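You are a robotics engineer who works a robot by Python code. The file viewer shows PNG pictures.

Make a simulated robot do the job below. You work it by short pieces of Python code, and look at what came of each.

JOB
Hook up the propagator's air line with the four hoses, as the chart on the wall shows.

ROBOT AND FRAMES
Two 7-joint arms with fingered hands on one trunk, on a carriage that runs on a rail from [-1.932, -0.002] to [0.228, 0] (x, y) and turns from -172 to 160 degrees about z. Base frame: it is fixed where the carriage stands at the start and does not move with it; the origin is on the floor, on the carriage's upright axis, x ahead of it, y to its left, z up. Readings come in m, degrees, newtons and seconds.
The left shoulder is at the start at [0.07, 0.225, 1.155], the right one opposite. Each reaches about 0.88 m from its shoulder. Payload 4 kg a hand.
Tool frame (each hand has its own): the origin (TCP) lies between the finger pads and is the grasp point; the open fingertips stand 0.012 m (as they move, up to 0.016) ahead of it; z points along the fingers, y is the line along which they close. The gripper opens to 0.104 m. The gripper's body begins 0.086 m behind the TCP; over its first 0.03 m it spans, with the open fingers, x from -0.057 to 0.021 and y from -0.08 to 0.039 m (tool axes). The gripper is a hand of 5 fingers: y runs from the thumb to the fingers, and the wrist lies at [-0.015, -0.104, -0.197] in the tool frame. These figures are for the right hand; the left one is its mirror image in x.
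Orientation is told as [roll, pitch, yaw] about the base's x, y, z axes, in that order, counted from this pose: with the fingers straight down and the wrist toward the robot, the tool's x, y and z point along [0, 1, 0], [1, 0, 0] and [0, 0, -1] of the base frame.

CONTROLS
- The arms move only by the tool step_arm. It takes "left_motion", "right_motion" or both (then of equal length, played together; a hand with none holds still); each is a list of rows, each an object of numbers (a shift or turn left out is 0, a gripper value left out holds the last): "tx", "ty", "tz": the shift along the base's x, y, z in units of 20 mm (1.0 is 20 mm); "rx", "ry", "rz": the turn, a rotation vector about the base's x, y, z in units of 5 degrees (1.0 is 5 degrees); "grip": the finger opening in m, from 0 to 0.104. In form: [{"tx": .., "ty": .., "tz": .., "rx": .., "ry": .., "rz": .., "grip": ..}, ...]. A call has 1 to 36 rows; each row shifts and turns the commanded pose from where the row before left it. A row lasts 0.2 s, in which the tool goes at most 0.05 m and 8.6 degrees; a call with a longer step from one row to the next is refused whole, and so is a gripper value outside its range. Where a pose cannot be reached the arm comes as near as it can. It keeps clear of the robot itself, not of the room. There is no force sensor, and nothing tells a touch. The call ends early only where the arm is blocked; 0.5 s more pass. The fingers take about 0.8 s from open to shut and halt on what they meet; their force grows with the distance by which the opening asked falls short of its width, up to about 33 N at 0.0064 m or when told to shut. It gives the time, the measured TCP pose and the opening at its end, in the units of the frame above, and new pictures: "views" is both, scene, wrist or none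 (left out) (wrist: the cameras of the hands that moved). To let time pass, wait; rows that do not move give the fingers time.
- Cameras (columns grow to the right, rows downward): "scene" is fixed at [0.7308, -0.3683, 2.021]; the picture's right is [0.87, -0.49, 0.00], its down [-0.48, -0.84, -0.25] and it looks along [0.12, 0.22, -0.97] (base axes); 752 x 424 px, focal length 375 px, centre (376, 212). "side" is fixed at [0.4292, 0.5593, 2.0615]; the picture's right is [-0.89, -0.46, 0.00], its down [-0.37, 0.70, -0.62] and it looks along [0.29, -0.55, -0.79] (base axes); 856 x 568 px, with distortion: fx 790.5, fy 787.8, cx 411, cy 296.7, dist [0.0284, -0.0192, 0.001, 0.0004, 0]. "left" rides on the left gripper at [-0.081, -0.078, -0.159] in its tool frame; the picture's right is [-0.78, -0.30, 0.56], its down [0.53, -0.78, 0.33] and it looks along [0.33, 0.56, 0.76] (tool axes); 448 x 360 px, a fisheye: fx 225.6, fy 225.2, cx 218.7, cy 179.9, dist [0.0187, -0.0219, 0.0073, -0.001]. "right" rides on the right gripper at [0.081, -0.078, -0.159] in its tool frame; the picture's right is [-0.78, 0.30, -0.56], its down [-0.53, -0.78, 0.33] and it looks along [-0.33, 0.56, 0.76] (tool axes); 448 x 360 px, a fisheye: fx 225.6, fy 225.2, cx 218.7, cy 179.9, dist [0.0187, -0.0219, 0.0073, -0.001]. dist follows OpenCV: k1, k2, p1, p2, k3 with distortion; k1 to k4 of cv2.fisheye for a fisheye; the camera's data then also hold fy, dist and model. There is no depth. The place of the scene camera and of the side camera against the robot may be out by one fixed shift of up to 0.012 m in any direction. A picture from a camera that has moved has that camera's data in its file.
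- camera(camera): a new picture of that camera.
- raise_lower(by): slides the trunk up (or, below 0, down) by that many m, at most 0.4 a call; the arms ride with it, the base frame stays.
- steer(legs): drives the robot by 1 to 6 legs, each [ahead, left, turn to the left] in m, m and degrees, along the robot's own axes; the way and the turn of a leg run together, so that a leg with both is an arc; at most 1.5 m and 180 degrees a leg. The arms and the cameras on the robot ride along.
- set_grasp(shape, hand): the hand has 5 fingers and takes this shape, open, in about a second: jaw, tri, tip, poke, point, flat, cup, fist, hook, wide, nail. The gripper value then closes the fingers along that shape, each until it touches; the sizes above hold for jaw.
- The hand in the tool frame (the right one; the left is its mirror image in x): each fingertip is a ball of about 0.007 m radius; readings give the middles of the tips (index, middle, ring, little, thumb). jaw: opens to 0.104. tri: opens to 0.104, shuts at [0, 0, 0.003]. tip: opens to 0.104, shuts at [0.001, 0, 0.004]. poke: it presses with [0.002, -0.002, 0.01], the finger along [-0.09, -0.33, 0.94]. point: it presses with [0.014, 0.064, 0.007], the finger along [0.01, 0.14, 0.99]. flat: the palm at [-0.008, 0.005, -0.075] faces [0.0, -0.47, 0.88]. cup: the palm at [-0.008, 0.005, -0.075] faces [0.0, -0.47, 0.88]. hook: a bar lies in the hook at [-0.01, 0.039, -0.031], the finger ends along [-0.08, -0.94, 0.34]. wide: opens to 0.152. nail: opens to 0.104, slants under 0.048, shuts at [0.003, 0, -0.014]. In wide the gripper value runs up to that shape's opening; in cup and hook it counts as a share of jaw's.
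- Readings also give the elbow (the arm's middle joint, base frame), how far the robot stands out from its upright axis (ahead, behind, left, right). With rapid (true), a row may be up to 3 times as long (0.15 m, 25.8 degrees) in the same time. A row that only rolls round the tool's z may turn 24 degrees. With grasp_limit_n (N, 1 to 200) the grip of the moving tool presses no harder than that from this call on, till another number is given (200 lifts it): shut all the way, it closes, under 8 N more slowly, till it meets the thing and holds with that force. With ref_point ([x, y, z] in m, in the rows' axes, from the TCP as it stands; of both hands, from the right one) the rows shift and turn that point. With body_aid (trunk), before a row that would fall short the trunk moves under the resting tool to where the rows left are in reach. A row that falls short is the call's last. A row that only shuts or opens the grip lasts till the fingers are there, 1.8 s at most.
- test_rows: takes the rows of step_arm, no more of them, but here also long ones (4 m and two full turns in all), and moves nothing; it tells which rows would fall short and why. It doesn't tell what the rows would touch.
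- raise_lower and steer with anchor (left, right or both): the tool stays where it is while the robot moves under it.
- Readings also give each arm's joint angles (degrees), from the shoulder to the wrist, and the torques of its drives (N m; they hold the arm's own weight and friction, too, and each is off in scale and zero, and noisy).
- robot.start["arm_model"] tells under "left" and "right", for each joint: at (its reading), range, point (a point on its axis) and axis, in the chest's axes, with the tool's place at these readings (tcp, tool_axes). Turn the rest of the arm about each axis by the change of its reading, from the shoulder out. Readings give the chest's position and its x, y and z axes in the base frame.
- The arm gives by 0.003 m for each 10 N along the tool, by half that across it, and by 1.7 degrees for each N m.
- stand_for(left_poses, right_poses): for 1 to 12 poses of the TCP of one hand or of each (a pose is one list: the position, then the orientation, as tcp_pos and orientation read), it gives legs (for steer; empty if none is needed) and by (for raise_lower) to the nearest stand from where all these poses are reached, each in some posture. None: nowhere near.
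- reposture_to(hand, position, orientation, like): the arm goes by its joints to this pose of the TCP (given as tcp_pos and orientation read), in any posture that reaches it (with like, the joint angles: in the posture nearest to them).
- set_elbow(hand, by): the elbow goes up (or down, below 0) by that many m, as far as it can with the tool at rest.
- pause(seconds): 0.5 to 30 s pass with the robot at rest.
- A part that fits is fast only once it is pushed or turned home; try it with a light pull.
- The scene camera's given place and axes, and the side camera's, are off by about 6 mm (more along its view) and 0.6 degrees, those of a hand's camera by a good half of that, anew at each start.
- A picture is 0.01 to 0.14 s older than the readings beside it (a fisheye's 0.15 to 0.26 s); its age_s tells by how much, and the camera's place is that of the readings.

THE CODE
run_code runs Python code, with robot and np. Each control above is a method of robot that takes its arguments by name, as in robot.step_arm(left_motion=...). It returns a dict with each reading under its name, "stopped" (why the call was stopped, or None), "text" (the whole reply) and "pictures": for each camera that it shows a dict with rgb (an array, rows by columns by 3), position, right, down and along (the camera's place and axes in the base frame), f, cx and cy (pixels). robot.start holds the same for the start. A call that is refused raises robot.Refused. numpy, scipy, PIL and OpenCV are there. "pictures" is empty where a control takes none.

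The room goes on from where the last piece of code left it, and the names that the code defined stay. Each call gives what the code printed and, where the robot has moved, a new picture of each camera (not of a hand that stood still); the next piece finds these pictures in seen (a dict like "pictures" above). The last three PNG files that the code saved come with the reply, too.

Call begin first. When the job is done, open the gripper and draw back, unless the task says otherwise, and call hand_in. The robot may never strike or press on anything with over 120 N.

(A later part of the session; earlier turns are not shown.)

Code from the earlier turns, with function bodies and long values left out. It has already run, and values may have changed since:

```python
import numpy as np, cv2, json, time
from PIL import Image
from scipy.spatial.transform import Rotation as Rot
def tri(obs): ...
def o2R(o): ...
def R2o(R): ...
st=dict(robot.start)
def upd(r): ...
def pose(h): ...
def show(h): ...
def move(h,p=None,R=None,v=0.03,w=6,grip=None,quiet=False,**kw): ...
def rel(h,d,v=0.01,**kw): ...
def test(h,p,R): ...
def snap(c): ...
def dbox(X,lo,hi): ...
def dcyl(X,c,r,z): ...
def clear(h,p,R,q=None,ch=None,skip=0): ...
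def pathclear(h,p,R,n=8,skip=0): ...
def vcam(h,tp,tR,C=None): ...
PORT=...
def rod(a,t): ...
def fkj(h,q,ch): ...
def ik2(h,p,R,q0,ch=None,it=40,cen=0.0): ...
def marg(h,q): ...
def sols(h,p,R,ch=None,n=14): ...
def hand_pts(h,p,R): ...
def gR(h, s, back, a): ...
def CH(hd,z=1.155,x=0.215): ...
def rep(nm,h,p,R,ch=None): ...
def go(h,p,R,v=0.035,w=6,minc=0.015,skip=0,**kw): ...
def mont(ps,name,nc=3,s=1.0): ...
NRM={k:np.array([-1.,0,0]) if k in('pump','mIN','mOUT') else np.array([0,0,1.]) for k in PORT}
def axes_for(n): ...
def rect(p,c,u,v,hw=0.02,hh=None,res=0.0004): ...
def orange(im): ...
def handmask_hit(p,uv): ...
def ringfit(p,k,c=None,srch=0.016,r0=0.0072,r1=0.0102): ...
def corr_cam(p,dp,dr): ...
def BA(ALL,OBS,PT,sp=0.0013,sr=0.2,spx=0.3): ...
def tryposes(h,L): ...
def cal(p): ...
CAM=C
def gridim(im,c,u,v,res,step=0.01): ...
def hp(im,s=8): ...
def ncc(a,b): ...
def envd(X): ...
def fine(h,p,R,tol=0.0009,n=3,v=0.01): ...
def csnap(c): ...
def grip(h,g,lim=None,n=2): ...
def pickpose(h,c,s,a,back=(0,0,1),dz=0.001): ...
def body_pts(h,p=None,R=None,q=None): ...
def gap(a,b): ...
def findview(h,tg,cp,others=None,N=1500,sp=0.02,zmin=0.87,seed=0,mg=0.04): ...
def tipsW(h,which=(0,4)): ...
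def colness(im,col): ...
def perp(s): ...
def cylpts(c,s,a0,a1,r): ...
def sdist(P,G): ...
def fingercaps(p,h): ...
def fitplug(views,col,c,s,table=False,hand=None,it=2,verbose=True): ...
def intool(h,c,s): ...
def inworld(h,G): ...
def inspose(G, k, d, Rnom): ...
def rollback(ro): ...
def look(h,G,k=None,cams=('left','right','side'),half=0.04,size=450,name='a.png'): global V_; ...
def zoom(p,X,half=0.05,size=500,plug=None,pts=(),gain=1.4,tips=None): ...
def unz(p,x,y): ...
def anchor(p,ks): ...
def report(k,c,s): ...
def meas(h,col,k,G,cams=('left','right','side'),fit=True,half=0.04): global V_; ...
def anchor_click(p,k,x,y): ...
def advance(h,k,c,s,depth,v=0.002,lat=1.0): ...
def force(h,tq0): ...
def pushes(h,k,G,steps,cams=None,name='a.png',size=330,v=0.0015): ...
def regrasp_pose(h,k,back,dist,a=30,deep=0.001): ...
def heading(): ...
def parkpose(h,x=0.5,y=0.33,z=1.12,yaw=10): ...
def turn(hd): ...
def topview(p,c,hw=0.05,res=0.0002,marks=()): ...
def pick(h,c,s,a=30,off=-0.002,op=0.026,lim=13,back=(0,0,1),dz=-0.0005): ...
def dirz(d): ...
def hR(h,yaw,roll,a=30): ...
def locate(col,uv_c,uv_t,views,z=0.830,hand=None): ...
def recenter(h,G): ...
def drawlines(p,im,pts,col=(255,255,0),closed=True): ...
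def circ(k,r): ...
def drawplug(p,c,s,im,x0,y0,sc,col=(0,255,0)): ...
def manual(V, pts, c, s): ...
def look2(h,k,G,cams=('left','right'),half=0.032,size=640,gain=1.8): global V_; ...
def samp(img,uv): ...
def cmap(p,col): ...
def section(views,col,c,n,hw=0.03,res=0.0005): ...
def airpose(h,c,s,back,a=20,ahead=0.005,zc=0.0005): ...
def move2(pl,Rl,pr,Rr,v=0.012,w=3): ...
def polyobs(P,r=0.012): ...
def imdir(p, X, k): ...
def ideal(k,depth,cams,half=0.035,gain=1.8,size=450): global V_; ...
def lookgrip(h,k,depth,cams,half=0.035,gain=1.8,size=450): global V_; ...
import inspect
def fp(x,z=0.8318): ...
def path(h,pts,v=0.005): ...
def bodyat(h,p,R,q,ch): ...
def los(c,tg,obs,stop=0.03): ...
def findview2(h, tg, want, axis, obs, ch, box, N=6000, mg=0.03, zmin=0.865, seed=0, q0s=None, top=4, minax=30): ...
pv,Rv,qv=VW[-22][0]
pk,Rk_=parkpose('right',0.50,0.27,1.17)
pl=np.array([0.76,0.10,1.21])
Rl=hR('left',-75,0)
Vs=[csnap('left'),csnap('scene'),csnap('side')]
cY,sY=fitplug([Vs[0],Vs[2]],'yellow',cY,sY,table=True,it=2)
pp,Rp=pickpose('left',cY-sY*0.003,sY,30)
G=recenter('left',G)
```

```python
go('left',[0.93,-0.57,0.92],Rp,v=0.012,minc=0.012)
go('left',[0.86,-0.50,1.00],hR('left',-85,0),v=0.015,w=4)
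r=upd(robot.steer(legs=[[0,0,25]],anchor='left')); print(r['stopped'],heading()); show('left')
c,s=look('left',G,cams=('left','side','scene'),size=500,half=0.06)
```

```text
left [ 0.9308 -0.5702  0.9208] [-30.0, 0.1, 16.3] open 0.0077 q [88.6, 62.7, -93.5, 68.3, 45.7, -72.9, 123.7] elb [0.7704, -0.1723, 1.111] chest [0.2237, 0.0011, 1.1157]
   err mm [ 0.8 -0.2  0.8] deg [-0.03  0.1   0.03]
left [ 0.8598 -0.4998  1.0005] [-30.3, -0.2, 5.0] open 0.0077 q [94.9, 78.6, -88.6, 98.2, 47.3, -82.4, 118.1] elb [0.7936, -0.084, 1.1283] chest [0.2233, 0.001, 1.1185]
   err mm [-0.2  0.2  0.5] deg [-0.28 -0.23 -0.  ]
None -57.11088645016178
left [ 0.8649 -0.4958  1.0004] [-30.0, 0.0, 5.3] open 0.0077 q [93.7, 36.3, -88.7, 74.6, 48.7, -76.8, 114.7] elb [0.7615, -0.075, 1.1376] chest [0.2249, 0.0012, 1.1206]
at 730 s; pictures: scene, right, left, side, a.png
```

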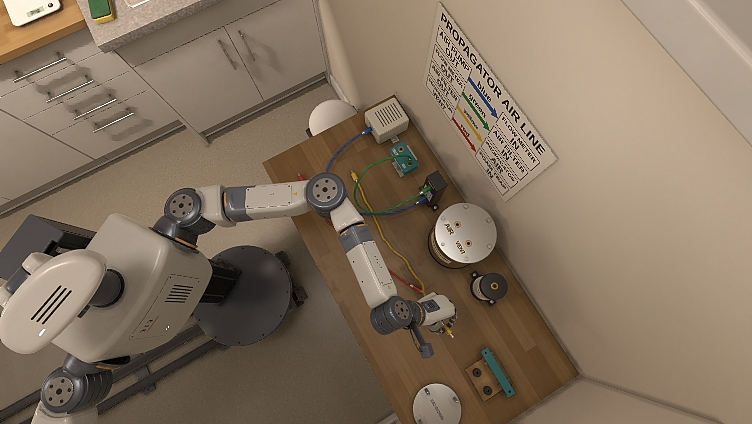

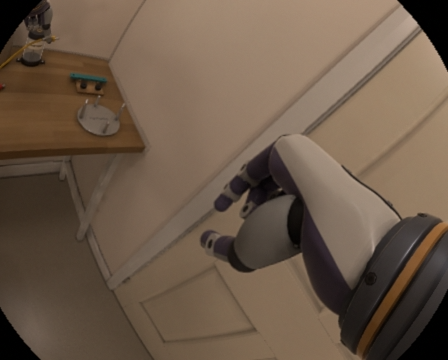

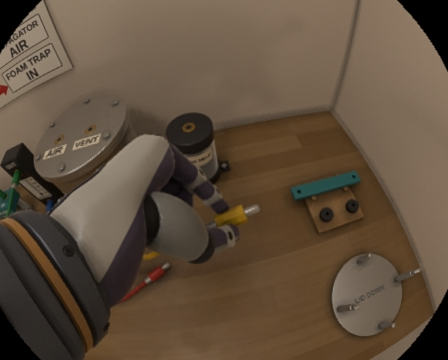

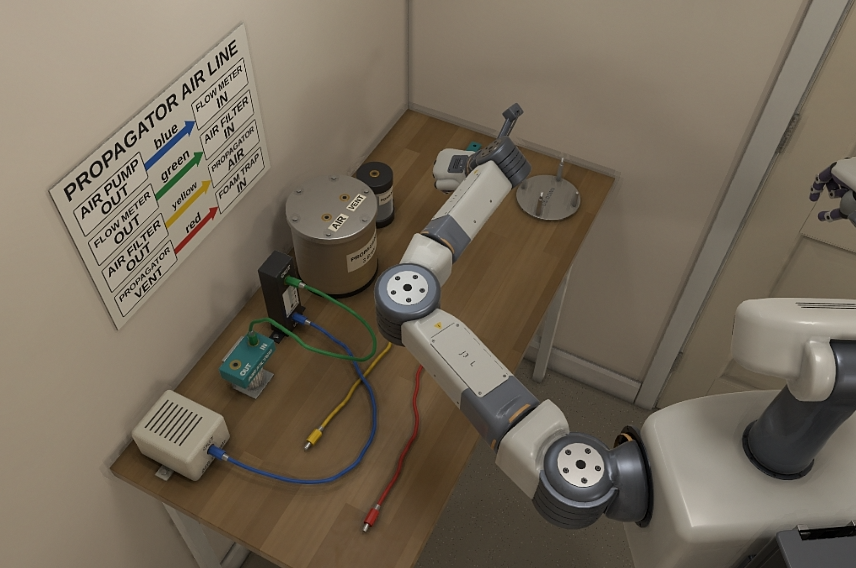

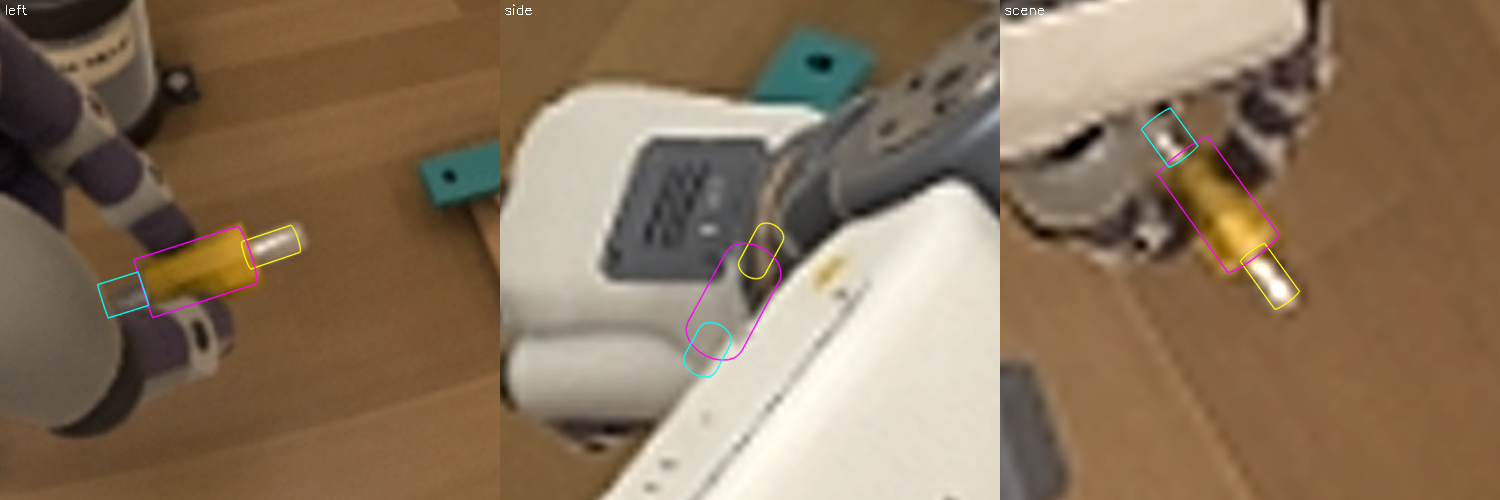

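```python
pr_=csnap('right'); Image.fromarray(zoom(pr_,c,0.15,600)).save('a.png')
def imdirw(cam,k):
    d=cam-PORT[k]; d[2]=0; return d/np.linalg.norm(d)
VW={}
for hd,az in [(-20,165),(-25,170),(-30,175),(-25,155)]:
    ch=CH(hd,z=1.12,x=0.225); pI,RI=inspose(G,'AIR',0.003,gR('left',[0,0,-1],dirz(az),30)); qI,e=ik2('left',pI,RI,[67,21,-41,58,62,-43,-84],ch,cen=0.3); print(hd,az,np.round(qI),e,marg('left',qI))
    w=imdirw(pI+RI@CAM['left'][0],'AIR')
    VW[(hd,az)]=findview2('right',PORT['AIR']+[0,0,0.006],w,NRM['AIR'],[bodyat('left',pI,RI,qI,ch)],ch,[[0.76,-0.58,1.02],[1.08,-0.33,1.16]],N=9000,q0s=[[76,40,-60,60,70,-57,3],[77,30,-68,60,-32,25,6]],top=3)
```

```text
-20 165 [ 79.   5. -50.  43.  63. -40. -82.] 3.8947188664919693e-07 27.694735102656733
view 0 4.82 [ 0.878 -0.317  0.935] [ 47.  51. -34.] cam [ 0.908 -0.411  1.098] uv [50. 87.] q [ 78.  15. -55.  35.  89. -82.  63.]
view 1 4.51 [ 0.942 -0.389  0.898] [ 33.   2. -19.] cam [ 0.87  -0.381  1.074] uv [86. 52.] q [ 75.  15. -53.  34.  76. -53.  18.]
view 2 4.38 [ 1.059 -0.397  1.081] [ 17. -60. -11.] cam [ 0.882 -0.331  1.101] uv [ 50. 254.] q [ 87.   9. -89.  24.  54.  13.  43.]
1743 candidates
-25 170 [ 76.  13. -50.  54.  49. -43. -65.] 3.572961023163133e-08 35.841485529863974
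view 0 4.29 [ 0.939 -0.37   0.937] [ 44.  44. -75.] cam [ 0.908 -0.441  1.11 ] uv [ 64. 267.] q [ 78.   8. -56.  38.  65. -67. 102.]
view 1 4.08 [ 0.894 -0.302  0.982] [ 73.  55. -25.] cam [ 0.891 -0.438  1.116] uv [108. 118.] q [ 76.   9. -47.  35.  93. -75.  71.]
view 2 4.07 [ 1.03  -0.434  1.092] [-73. -24.  62.] cam [ 0.852 -0.405  1.033] uv [136.  43.] q [  93.    6. -104.   24.   28.   21.   14.]
1720 candidates
-30 175 [ 72.  19. -47.  63.  38. -48. -53.] 5.948145881447817e-09 42.459752555812045
view 0 3.65 [ 1.009 -0.432  1.105] [-68. -45.  58.] cam [ 0.841 -0.376  1.038] uv [62. 84.] q [ 85.   2. -79.  25.  28.  20.  10.]
view 1 3.58 [ 0.914 -0.372  0.926] [ 57.  30. -53.] cam [ 0.85  -0.432  1.095] uv [ 51. 195.] q [ 71.  10. -56.  49.  67. -53.  83.]
view 2 3.51 [ 0.977 -0.412  0.949] [ 46. -21. -40.] cam [ 0.841 -0.372  1.075] uv [ 58. 163.] q [ 72.   5. -59.  37.  58. -20.  42.]
1661 candidates
-25 155 [ 76.  13. -44.  47.  74. -47. -98.] 2.942106819750838e-07 35.908583841740565
view 0 4.41 [ 1.033 -0.396  1.106] [-60. -32.  55.] cam [ 0.851 -0.353  1.073] uv [ 84. 106.] q [ 83.   2. -44.  28.  98. -23. -98.]
view 1 4.38 [ 1.03  -0.434  1.092] [-73. -24.  62.] cam [ 0.852 -0.405  1.033] uv [136.  43.] q [  93.    6. -104.   24.   28.   21.   14.]
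view 2 4.34 [ 1.015 -0.404  1.065] [-51. -51.  46.] cam [ 0.839 -0.341  1.028] uv [ 89. 124.] q [ 80.  12. -73.  41.  36.   8.   7.]
1824 candidates
at 730 s; pictures: a.png
```

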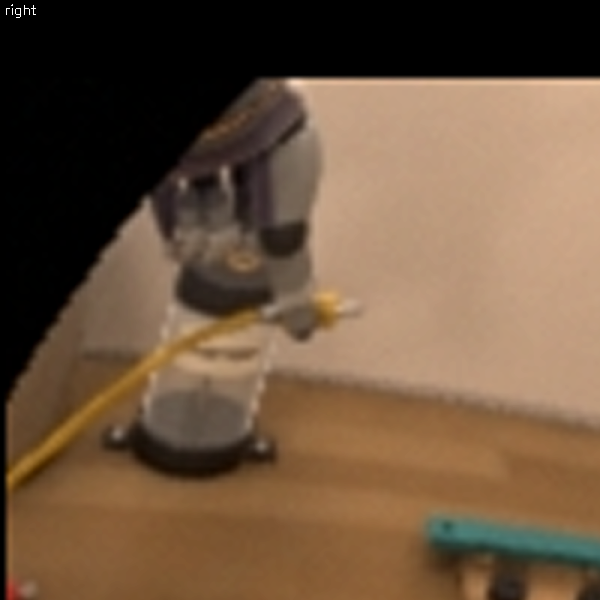

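```python
def slerp(Ra,Rb,t): return Rot.from_rotvec(Rot.from_matrix(Rb@Ra.T).as_rotvec()*t).as_matrix()@Ra
pI,RI=inspose(G,'AIR',0.03,gR('left',[0,0,-1],dirz(165),30)); p0,R0=pose('left')
for t,P in [(0.33,[0.88,-0.42,1.04]),(0.66,[0.93,-0.35,1.07]),(1,pI)]:
    R=slerp(R0,RI,t); print(t,'stem',np.round(R@G[1],2),'y',np.round(R[:,1],2),np.round(R2o(R)))
    for hd in [-57,-40,-20]:
        q,e=ik2('left',np.array(P),R,st['left_joint angles'],CH(hd,z=1.12,x=0.225),cen=0.3); print('   ',hd,np.round(q),round(e,4))
go('left',[0.88,-0.42,1.04],slerp(R0,RI,0.33),v=0.015,w=4)
r=upd(robot.steer(legs=[[0,0,20]],anchor='left')); print(r['stopped'],heading())
go('left',[0.93,-0.35,1.07],slerp(R0,RI,0.66),v=0.015,w=4)
c,s=look('left',G,cams=('left','side','right'),size=500,half=0.06)
```

```text
0.33 stem [-0.28 -0.87 -0.42] y [ 0.82 -0.44  0.36] [ 28. -19. -33.]
    -57 [ 95.  49. -87.  93.  39. -77.  76.] 0.0
    -40 [ 95.  22. -86.  74.  40. -70.  72.] 0.0
    -20 [ 95. -13. -85.  41.  46. -56.  59.] 0.0
0.66 stem [-0.33 -0.46 -0.82] y [ 0.31 -0.88  0.37] [ 63. -17. -73.]
    -57 [ 97.  64. -87. 101.  39. -60.  30.] 0.0
    -40 [ 97.  36. -89.  84.  41. -54.  29.] 0.0
    -20 [ 98.   3. -90.  58.  50. -43.  19.] 0.0
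1 stem [ 0.  0. -1.] y [-0.26 -0.97 -0.  ] [  90.    5. -105.]
    -57 [ 98.  76. -92.  89.  68. -33. -44.] 0.0
    -40 [ 128.   31. -147.   74.   48.    2.   17.] 0.0708
    -20 [ 108.    5. -129.   42.  -22.   16.   78.] 0.0
left [ 0.8796 -0.4197  1.0364] [28.6, -18.7, -33.3] open 0.0077 q [105.8, 33.1, -106.0, 79.8, 42.6, -91.1, 64.9] elb [0.7474, -0.0826, 1.1965] chest [0.2235, 0.0007, 1.1204]
   err mm [-0.4  0.3 -3.6] deg [ 0.26 -0.18  0.08]
None -37.049809400453945
left [ 0.9306 -0.3487  1.0717] [63.6, -16.5, -72.9] open 0.0082 q [108.6, 20.8, -116.0, 83.1, 23.8, -64.4, 42.5] elb [0.7243, 0.0337, 1.2196] chest [0.2241, 0.0003, 1.1252]
   err mm [0.6 1.3 1.7] deg [ 0.3  -0.12 -0.04]
at 743 s; pictures: scene, right, left, side, a.png
```

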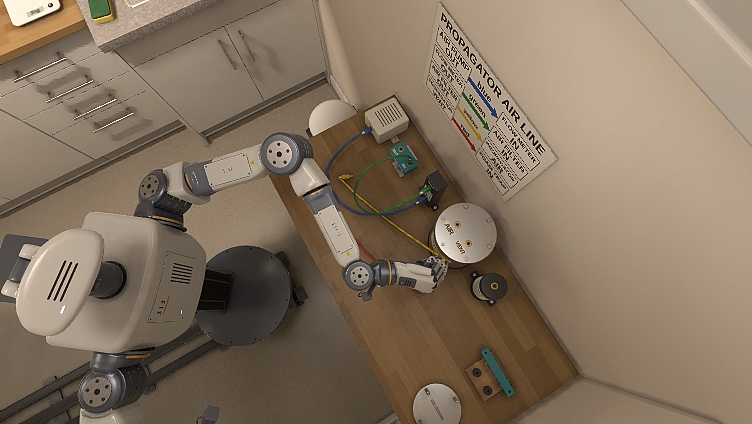

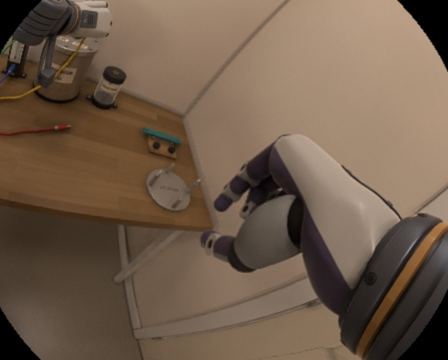

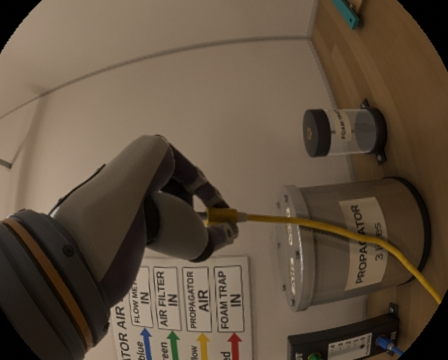

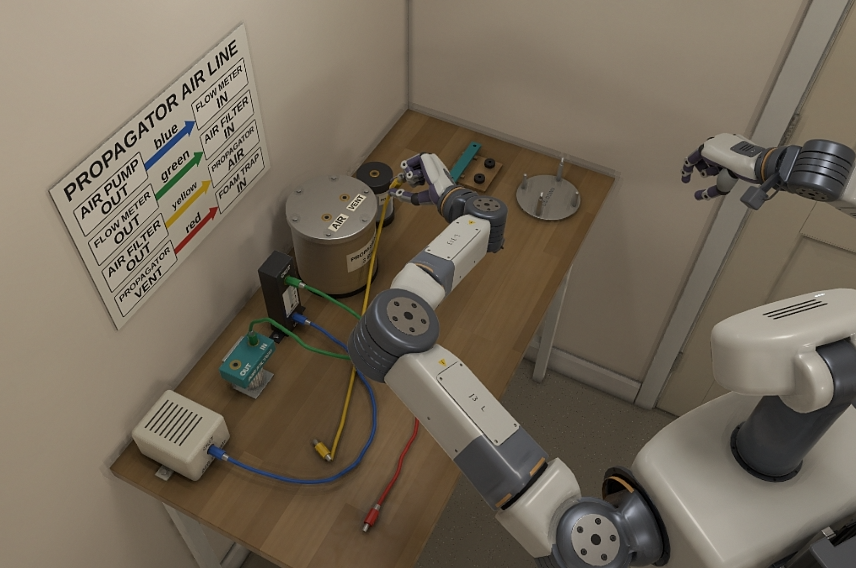

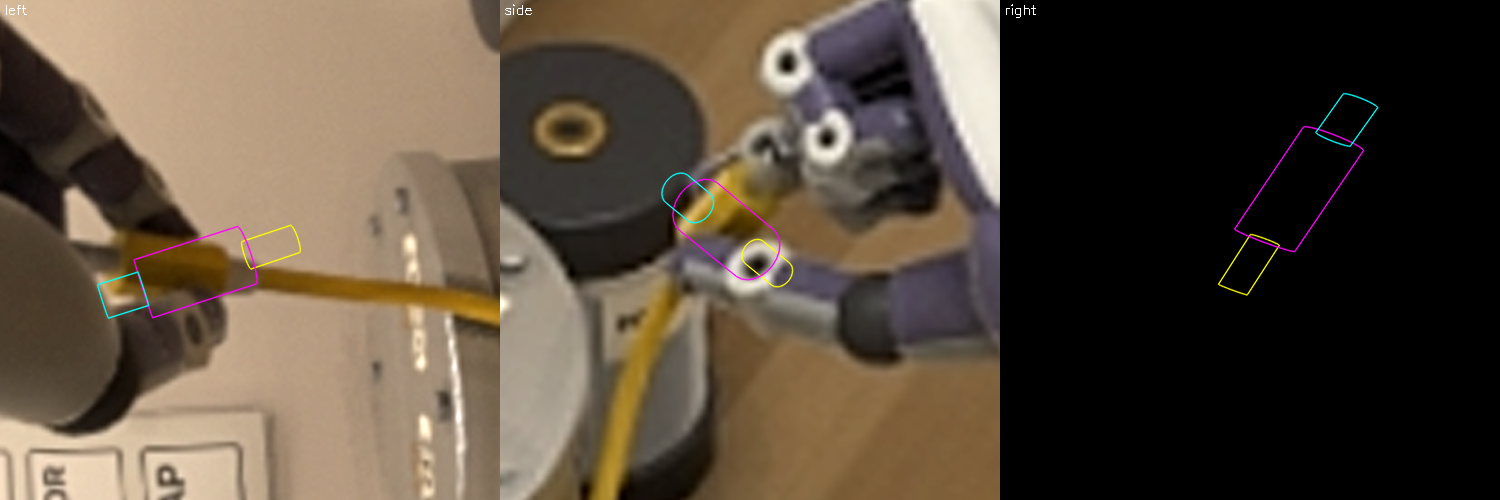

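```python
RL=gR('left',[0,0,-1],dirz(160),15)
go('left',[0.85,-0.31,1.17],slerp(pose('left')[1],RL,0.6),v=0.015,w=4)
r=upd(robot.steer(legs=[[0,0,17]],anchor='left')); print(r['stopped'],heading())
go('left',[0.85,-0.27,1.21],RL,v=0.015,w=4)
print(st['left_opening']); show('right')
upd(robot.set_grasp(shape='tri',hand='right')); grip('right',0.05)
Vs=[csnap(x) for x in ['left','right','side','scene']]
p,R=pose('left'); mont([zoom(v,p+[0,0,-0.1],0.16,450) for v in Vs],'a.png',4)
```

```text
left [ 0.8475 -0.3111  1.1679] [90.2, -6.9, -96.3] open 0.0067 q [123.8, 31.2, -122.5, 110.3, 7.9, -64.3, 31.1] elb [0.716, 0.1128, 1.2737] chest [0.2237, 0.001, 1.1188]
   err mm [-2.5 -1.1 -2.1] deg [-0.33  0.22  0.17]
None -20.029610839542528
left [ 0.8516 -0.2692  1.2088] [105.2, 5.2, -108.6] open 0.009 q [122.0, 22.0, -119.7, 101.2, -14.6, -40.5, 31.5] elb [0.669, 0.1968, 1.2825] chest [0.2235, 0.0004, 1.119]
   err mm [ 1.6  0.8 -1.2] deg [ 0.03 -0.16  0.01]
0.009
right [ 0.6012 -0.4252  1.1387] [0.1, -20.0, -10.0] open 0.02 q [91.1, 73.4, -55.1, 126.8, 72.9, -76.8, 43.7] elb [0.2063, -0.5768, 1.1332] chest [0.2235, 0.0004, 1.119]
right opening 0.0496 tips [0.009, 0.0317, 0.0039] [-0.0092, 0.0317, 0.0044] [0.0001, -0.0332, 0.0025]
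at 763 s; pictures: scene, right, left, side, a.png
```

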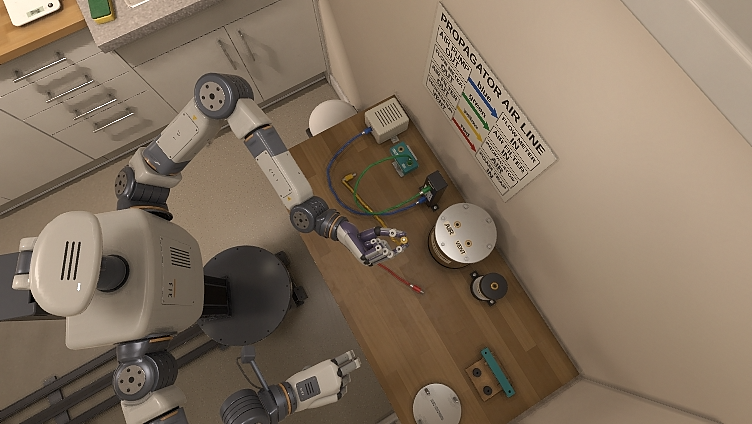

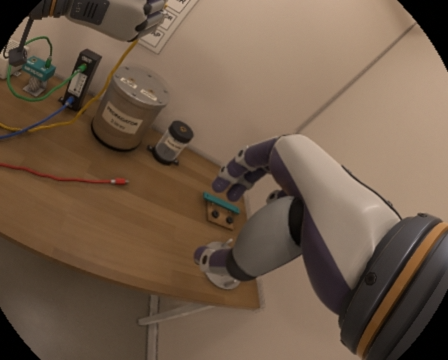

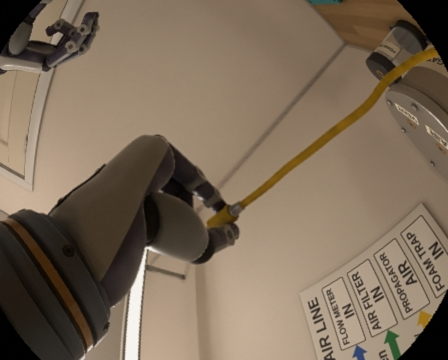

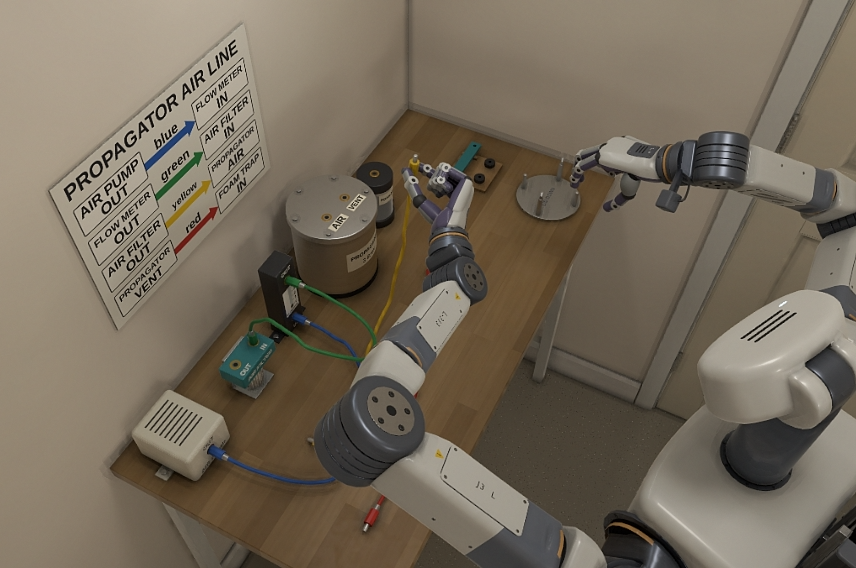

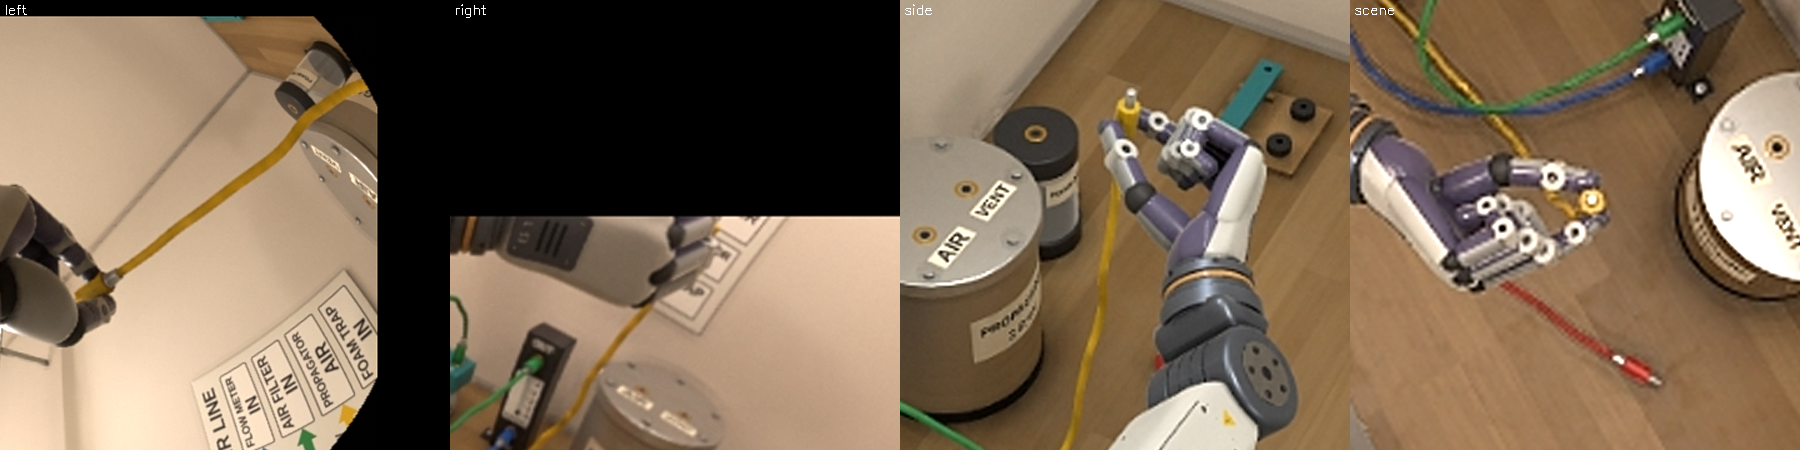

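```python
print(RL, R2o(RL)); print(dirz(160)); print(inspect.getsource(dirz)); print(R2o(gR('left',[0,0,-1],dirz(160),15)), R2o(gR('left',[0,0,-1],[-0.94,0.34,0],15)))
print(G, pose('left')); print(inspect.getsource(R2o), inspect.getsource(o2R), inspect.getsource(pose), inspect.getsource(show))
```

```text
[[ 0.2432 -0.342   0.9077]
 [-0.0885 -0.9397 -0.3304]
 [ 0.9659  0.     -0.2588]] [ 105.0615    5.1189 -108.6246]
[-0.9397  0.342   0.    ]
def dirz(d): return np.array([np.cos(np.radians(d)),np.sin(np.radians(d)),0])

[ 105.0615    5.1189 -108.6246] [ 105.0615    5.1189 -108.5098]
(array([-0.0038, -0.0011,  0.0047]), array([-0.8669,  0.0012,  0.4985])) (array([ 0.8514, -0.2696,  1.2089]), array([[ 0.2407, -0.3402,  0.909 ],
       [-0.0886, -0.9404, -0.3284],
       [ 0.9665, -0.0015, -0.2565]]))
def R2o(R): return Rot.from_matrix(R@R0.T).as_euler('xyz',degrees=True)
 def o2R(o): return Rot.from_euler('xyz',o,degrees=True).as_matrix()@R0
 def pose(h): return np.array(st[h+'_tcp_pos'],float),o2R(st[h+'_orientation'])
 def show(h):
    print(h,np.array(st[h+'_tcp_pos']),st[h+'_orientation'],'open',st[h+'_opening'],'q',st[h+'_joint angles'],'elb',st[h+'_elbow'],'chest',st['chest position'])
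at 763 s; pictures: none, as the robot has not moved
```

```python
R0=np.array([[0,1,0],[1,0,0],[0,0,-1.]]).T
import types,dis
def gl(code):
    s={i.argval for i in dis.get_instructions(code) if i.opname=='LOAD_GLOBAL'}
    for k in code.co_consts:
        if isinstance(k,types.CodeType): s|=gl(k)
    return s
used={}
for nm,f in list(globals().items()):
    if isinstance(f,types.FunctionType) and f.__globals__ is globals():
        for g_ in gl(f.__code__):
            if g_ in globals() and not callable(globals()[g_]) and not isinstance(globals()[g_],types.ModuleType): used.setdefault(g_,[]).append(nm)
for k,v_ in used.items(): print(k,type(globals()[k]).__name__,v_[:6])
print(pose('left'), R2o(gR('left',[0,0,-1],dirz(160),15)))
```

```text
R0 ndarray ['o2R', 'R2o']
st dict ['upd', 'pose', 'chest', 'ik', 'show', 'snap']
AM dict ['fk_chest', 'ik']
robot Robot ['move', 'rel', 'test', 'snap', 'go', 'grip']
LOG list ['snap']
HS list ['hand_pts', 'clear', 'sols']
TZ float ['envd']
CAM dict ['vcam', 'findview', 'findview2']
P0 dict ['vcam']
AMx dict ['fkj', 'ik2', 'marg']
rng Generator ['sols']
PORT dict ['ringfit', 'inspose', 'look', 'anchor', 'report', 'meas']
NRM dict ['ringfit', 'inspose', 'report', 'advance', 'pushes', 'regrasp_pose']
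CAM0 dict ['BA']
SV list ['tryposes']
FIX dict ['cal', 'locate']
OTH dict ['findview', 'pushes']
ANG ndarray ['cylpts', 'circ']
TIP float ['inspose', 'manual', 'report', 'advance', 'pushes', 'ideal']
V_ list ['look', 'meas', 'ideal', 'look2', 'lookgrip']
V ndarray ['topview']
U ndarray ['topview']
tk ndarray ['fp']
Rk ndarray ['fp']
(array([ 0.8514, -0.2696,  1.2089]), array([[-0.2764, -0.316 ,  0.9076],
       [ 0.0003, -0.9444, -0.3287],
       [ 0.961 , -0.0906,  0.2611]])) [  75.    0. -110.]
at 763 s; pictures: none, as the robot has not moved
```

```python
def trace(views,col,c,n,N,step=0.03,hw=0.02):
    P=[]; c=np.array(c,float); n=np.array(n,float)
    for i in range(N):
        c2,sc=section(views,col,c,n,hw=hw)
        if P: n=c2-P[-1]
        n=n/np.linalg.norm(n); P.append(c2); print(i,np.round(c2,4),round(sc,2)); c=c2+n*step
    return np.array(P)
Vs=[csnap(x) for x in ['left','right','side','scene']]
p,R=pose('left')
YP=trace([Vs[1],Vs[2]],'yellow',p+[0,0,-0.075],[0,0,-1],9)
ims=[zoom(v,p+[0,0,-0.15],0.2,450,pts=YP) for v in Vs]; mont(ims,'a.png',4)
```

```text
0 [ 0.8626 -0.2664  1.1339] 0.46
1 [ 0.864  -0.2617  1.1039] 0.43
2 [ 0.8666 -0.2574  1.0743] 0.41
3 [ 0.8676 -0.2579  1.0439] 0.45
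4 [ 0.868  -0.2503  1.0138] 0.5
5 [ 0.8715 -0.2381  0.9859] 0.48
6 [ 0.8727 -0.2274  0.9578] 0.54
7 [ 0.8724 -0.2173  0.9295] 0.51
8 [ 0.8756 -0.1936  0.9061] 0.51
at 768 s; pictures: a.png
```

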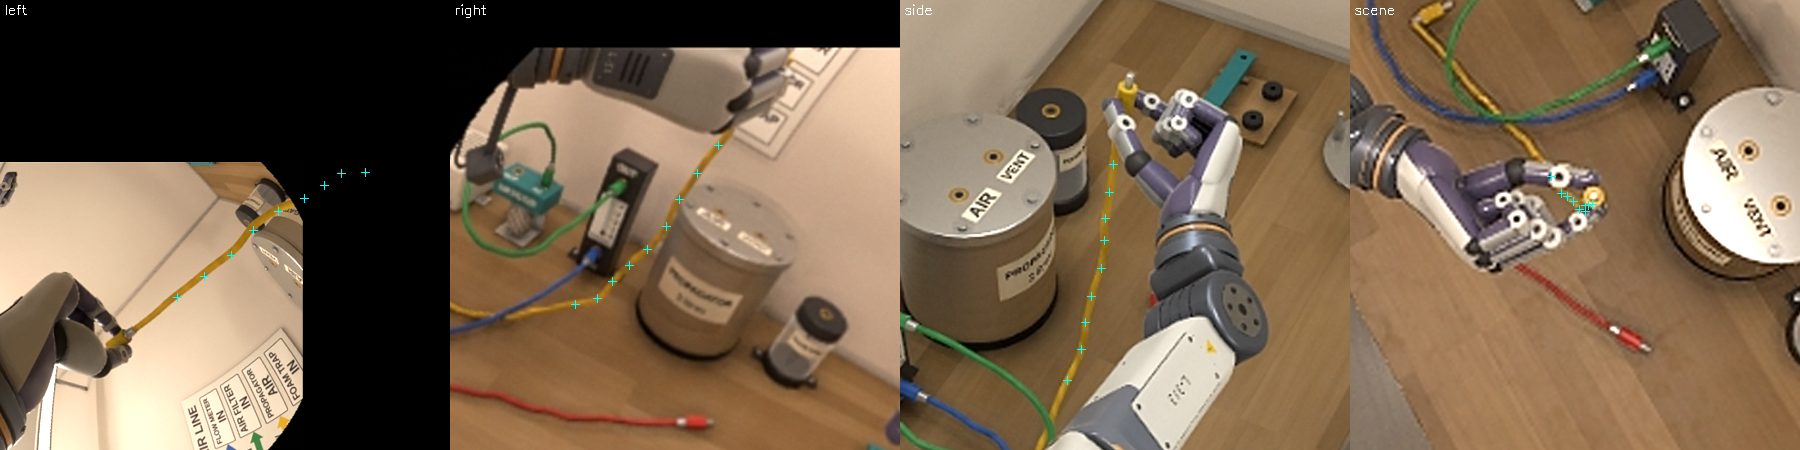

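```python
Ph=(YP[4]+YP[5])/2; dh=(YP[3]-YP[6]); dh/=np.linalg.norm(dh); print(Ph,dh)
for az in [185,200,215,230]:
    Rg=gR('right',dh,dirz(az),0); pg=Ph-Rg@np.array([0,0,0.001])
    rep('az%d'%az,'right',pg,Rg)
    q,e=ik2('right',pg,Rg,st['right_joint angles'],cen=0.3); print('   from now',np.round(q),e,gap(body_pts('right',pg,Rg,q),body_pts('left')))
```

```text
[ 0.8697 -0.2442  0.9999] [-0.0554 -0.3328  0.9414]
az185 right [ 95.  19. -85.] (0.104, 'prop', 2) {1: (17, [31, -5, -35, 95, 134, 66, -23]), -1: (25, [94, 11, -115, 95, 11, -89, -136])}
   from now [ 29. -10. -31.  95. -48. -62. 152.] 2.72098742103906e-07 0.02301547460768566
az200 right [100.  17. -70.] (0.095, 'table', 13) {-1: (30, [87, 22, -109, 99, -7, -76, -140]), 1: (17, [31, 4, -37, 99, 147, 52, -23])}
   from now [ 24.  -8. -24.  99. -34. -44. 139.] 2.438988406662043e-07 0.06190284677132085
az215 right [104.  14. -55.] (0.075, 'table', 13) {-1: (30, [84, 28, -109, 98, -24, -59, -134]), 1: (12, [60, 30, -78, 98, 152, 49, 21])}
   from now [ 24.  -2. -21.  98.  -8. -30. 123.] 8.629694213861159e-08 0.09612398613159426
az230 right [107.  10. -40.] (0.057, 'table', 13) {1: (30, [64, 34, -83, 91, 131, 30, 45]), -1: (30, [29, 11, -27, 91, 27, -16, 105])}
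   from now [ 31.  13. -29.  92.  24. -16. 111.] 4.47706726080646e-08 0.11306555555467077
at 768 s; pictures: none, as the robot has not moved
```

```python
Rg=gR('right',dh,dirz(212),0); pg=Ph-Rg@np.array([0,0,0.001])
go('right',pg-Rg[:,2]*0.13+[0,0,0.02],Rg,v=0.025,w=5)
print('clear',clear('right',*pose('right'),st['right_joint angles']),gap(body_pts('left'),body_pts('right')))
go('right',pg-Rg[:,2]*0.045,Rg,v=0.015)
Vs=[csnap(x) for x in ['left','right','side']]
YP2=trace([Vs[1],Vs[2]],'yellow',YP[3],[0,0.2,-1],5,step=0.022)
mont([zoom(v,Ph,0.08,500,pts=list(YP2)+tipsW('right')) for v in Vs],'a.png',3)
```

```text
right [ 0.7556 -0.3053  0.9925] [103.0, 14.9, -58.1] open 0.0496 q [15.0, 24.4, -26.6, 119.9, -14.5, -37.8, 149.6] elb [0.2583, -0.3938, 0.821] chest [0.2234, 0.0003, 1.1193]
   err mm [-1.8  0.1  0.9] deg [-0.07 -0.15 -0.13]
clear (0.091, 'table', 5) 0.1374319844675859
right [ 0.8314 -0.2641  0.992 ] [102.8, 15.2, -57.6] open 0.0496 q [24.4, 13.2, -31.0, 106.2, -18.1, -37.0, 147.8] elb [0.3312, -0.3531, 0.823] chest [0.2235, 0.0004, 1.1197]
   err mm [1.1 1.6 2.1] deg [0.09 0.17 0.43]
0 [ 0.8624 -0.2572  1.044 ] 0.7
1 [ 0.8636 -0.2529  1.0225] 0.67
2 [ 0.866  -0.2442  1.0019] 0.71
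3 [ 0.8681 -0.2364  0.9814] 0.65
4 [ 0.8711 -0.2296  0.9606] 0.57
at 782 s; pictures: scene, right, side, a.png
```

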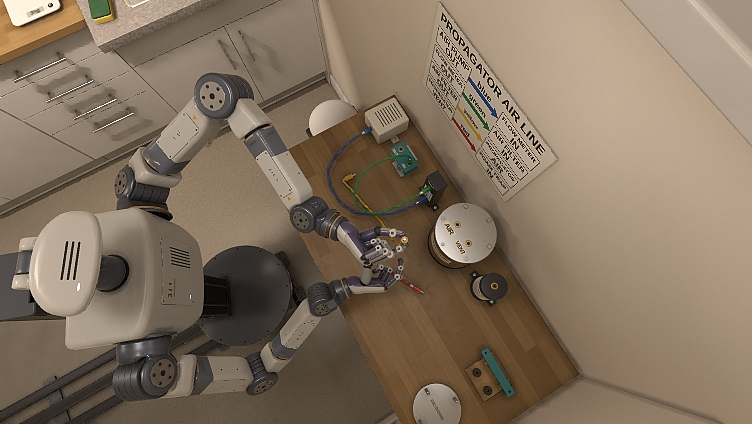

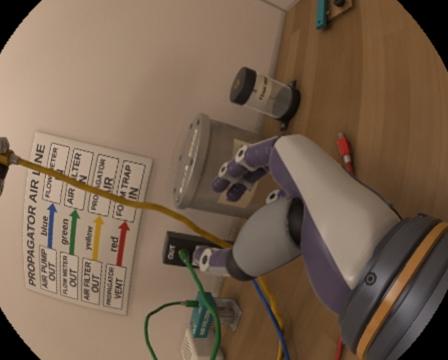

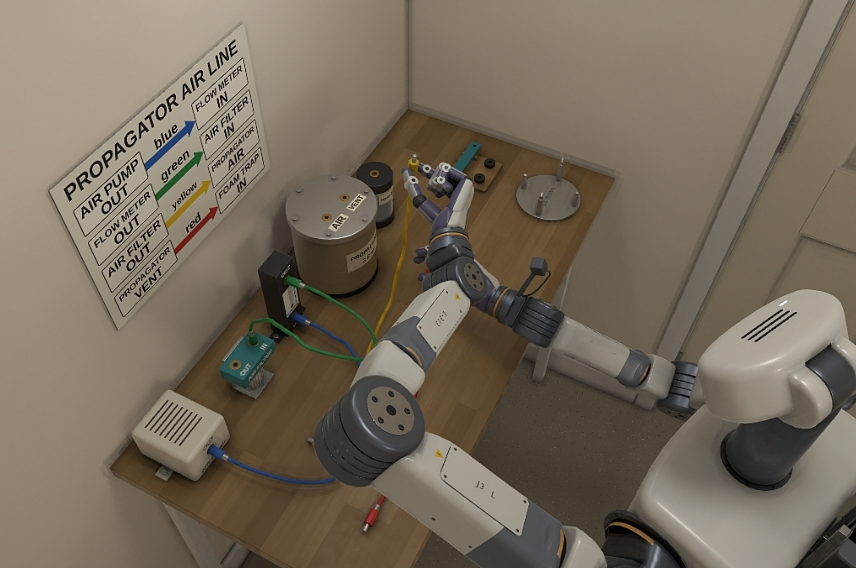

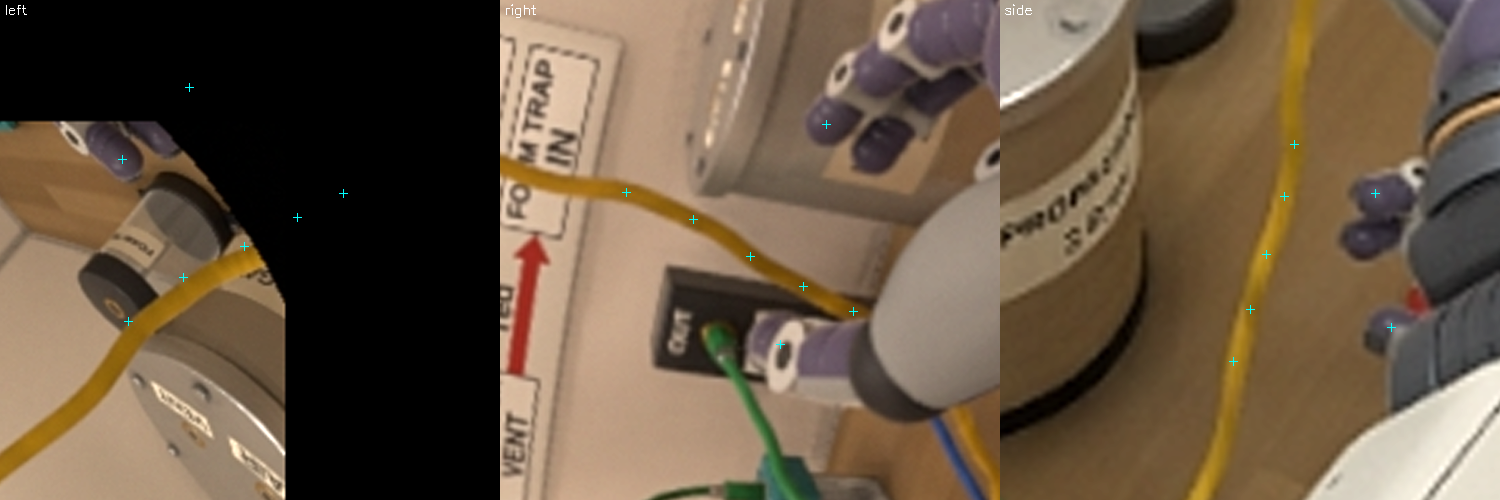

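```python
Ph=np.array([0.867,-0.2435,1.0]); pg=Ph-Rg@np.array([0,0,0.0005])
move('right',pg,Rg,v=0.008,grip=0.03); fine('right',pg,Rg,v=0.004,n=1)
grip('right',0,lim=10)
Vs=[csnap(x) for x in ['left','right','side']]
mont([zoom(v,Ph,0.05,500,pts=tipsW('right')) for v in Vs],'a.png',3)
```

```text
right [ 0.8665 -0.2454  0.9984] [102.8, 15.2, -58.0] open 0.0299 q [28.9, 7.5, -32.0, 99.2, -20.9, -36.9, 147.9] elb [0.3668, -0.3297, 0.8321] chest [0.2236, 0.0003, 1.1192]
   err mm [-0.1 -1.7 -1.5] deg [0.09 0.17 0.03]
fine right [ 0.8662 -0.2434  0.9987] err [-0.4  0.3 -1.2] [-0.2 -0.2 -0.1] q [28.7, 7.2, -31.9, 99.1, -21.6, -36.5, 147.9]
right opening 0.0 tips [0.0089, 0.0023, 0.0044] [-0.0091, 0.0053, 0.0053] [-0.0007, -0.0109, 0.0042]
at 793 s; pictures: scene, right, side, a.png
```

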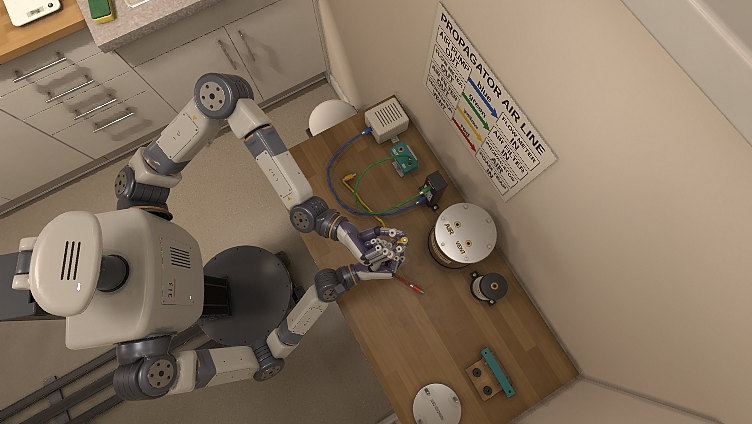

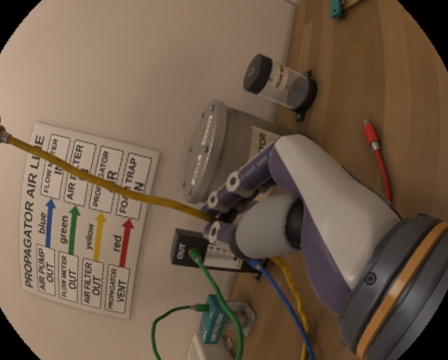

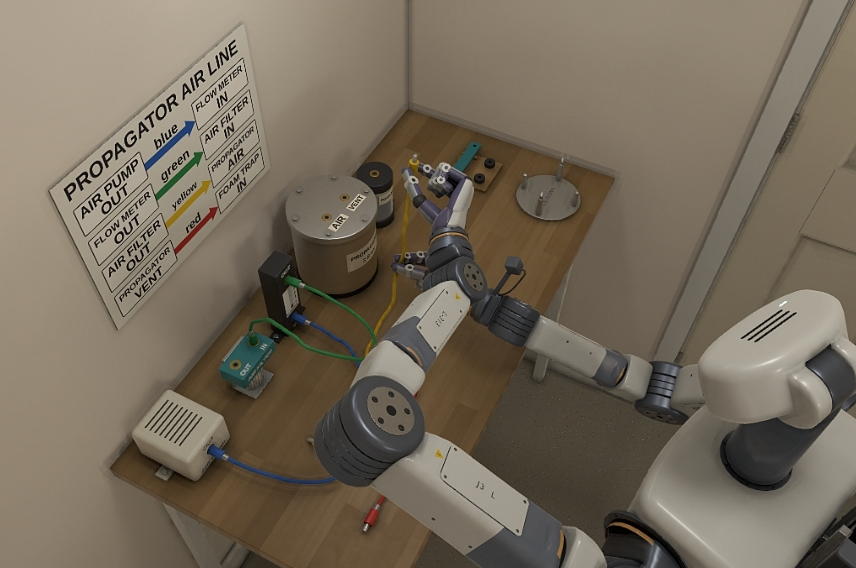

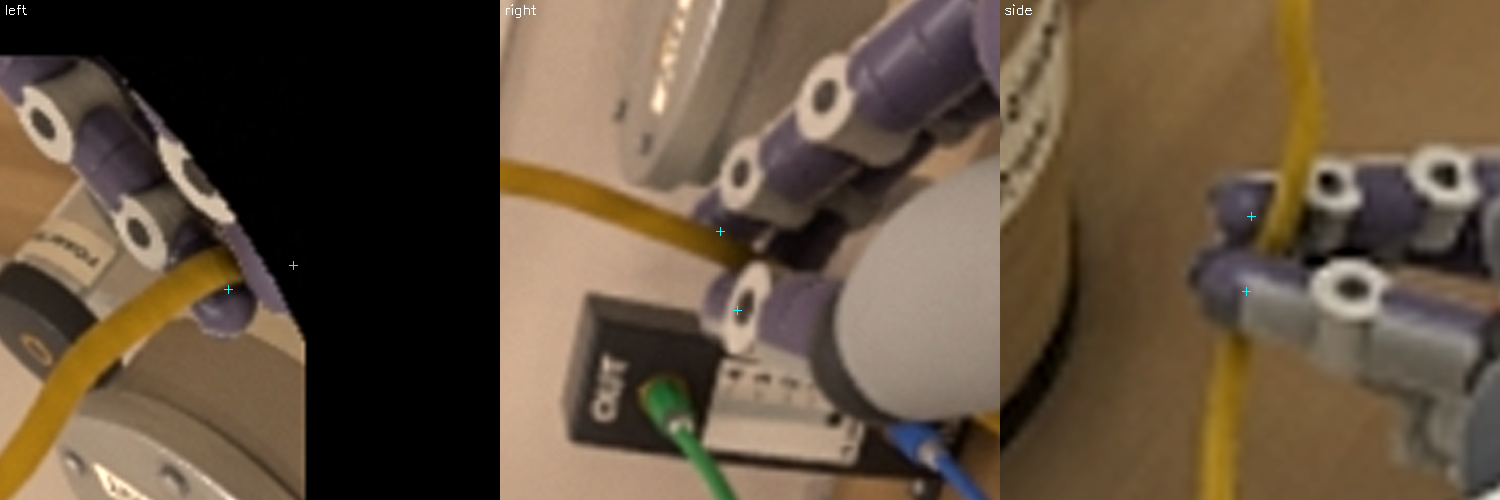

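```python
pl0,Rl0=pose('left'); pr0,Rr0=pose('right')
def both(ang,P,k=0.97):
    A=Rot.from_rotvec([-np.radians(ang),0,0]).as_matrix(); P=np.array(P)
    return P+A@(pl0-pr0)*k,A@Rl0,P,A@Rr0
for ang,P in [(40,[0.855,-0.31,1.06]),(80,[0.84,-0.37,1.12])]:
    a_=both(ang,P); print(np.round(a_[0],3),np.round(R2o(a_[1])),np.round(R2o(a_[3])))
    for h,p,R in (('left',a_[0],a_[1]),('right',a_[2],a_[3])): print('  ',np.round(ik2(h,p,R,st[h+'_joint angles'],cen=0.3)[0]))
move2(*both(40,[0.855,-0.31,1.06]),v=0.012,w=3)
Vs=[csnap(x) for x in ['left','right','side']]
mont([zoom(v,pose('right')[0],0.08,500,pts=tipsW('right')) for v in Vs],'a.png',3)
```

```text
[ 0.841 -0.198  1.233] [ 119.  -33. -112.] [ 82. -19. -57.]
   [ 85.  30. -87. 106. -51. -60.  40.]
   [ 37.  21. -30. 104.  -3. -36. 106.]
[ 0.826 -0.174  1.181] [ 156.  -66. -141.] [ 49. -50. -38.]
   [ 60.  13. -71.  92. -86. -81.  64.]
   [ 61.  45. -51. 104.   6. -31.  91.]
left [ 0.8421 -0.1975  1.2331] [119.4, -32.6, -112.2] open 0.0067 q [102.2, 28.8, -106.6, 106.4, -44.8, -71.0, 51.8] elb [0.6997, 0.2223, 1.1782] chest [0.2234, 0.0002, 1.1187]
right [ 0.855  -0.3118  1.0615] [82.0, -19.0, -57.4] open 0.0 q [45.2, 30.3, -43.0, 103.8, -10.5, -38.1, 126.1] elb [0.3657, -0.4642, 0.9187] chest [0.2234, 0.0002, 1.1187]
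gap 0.08974264023655237
at 797 s; pictures: scene, right, left, side, a.png
```

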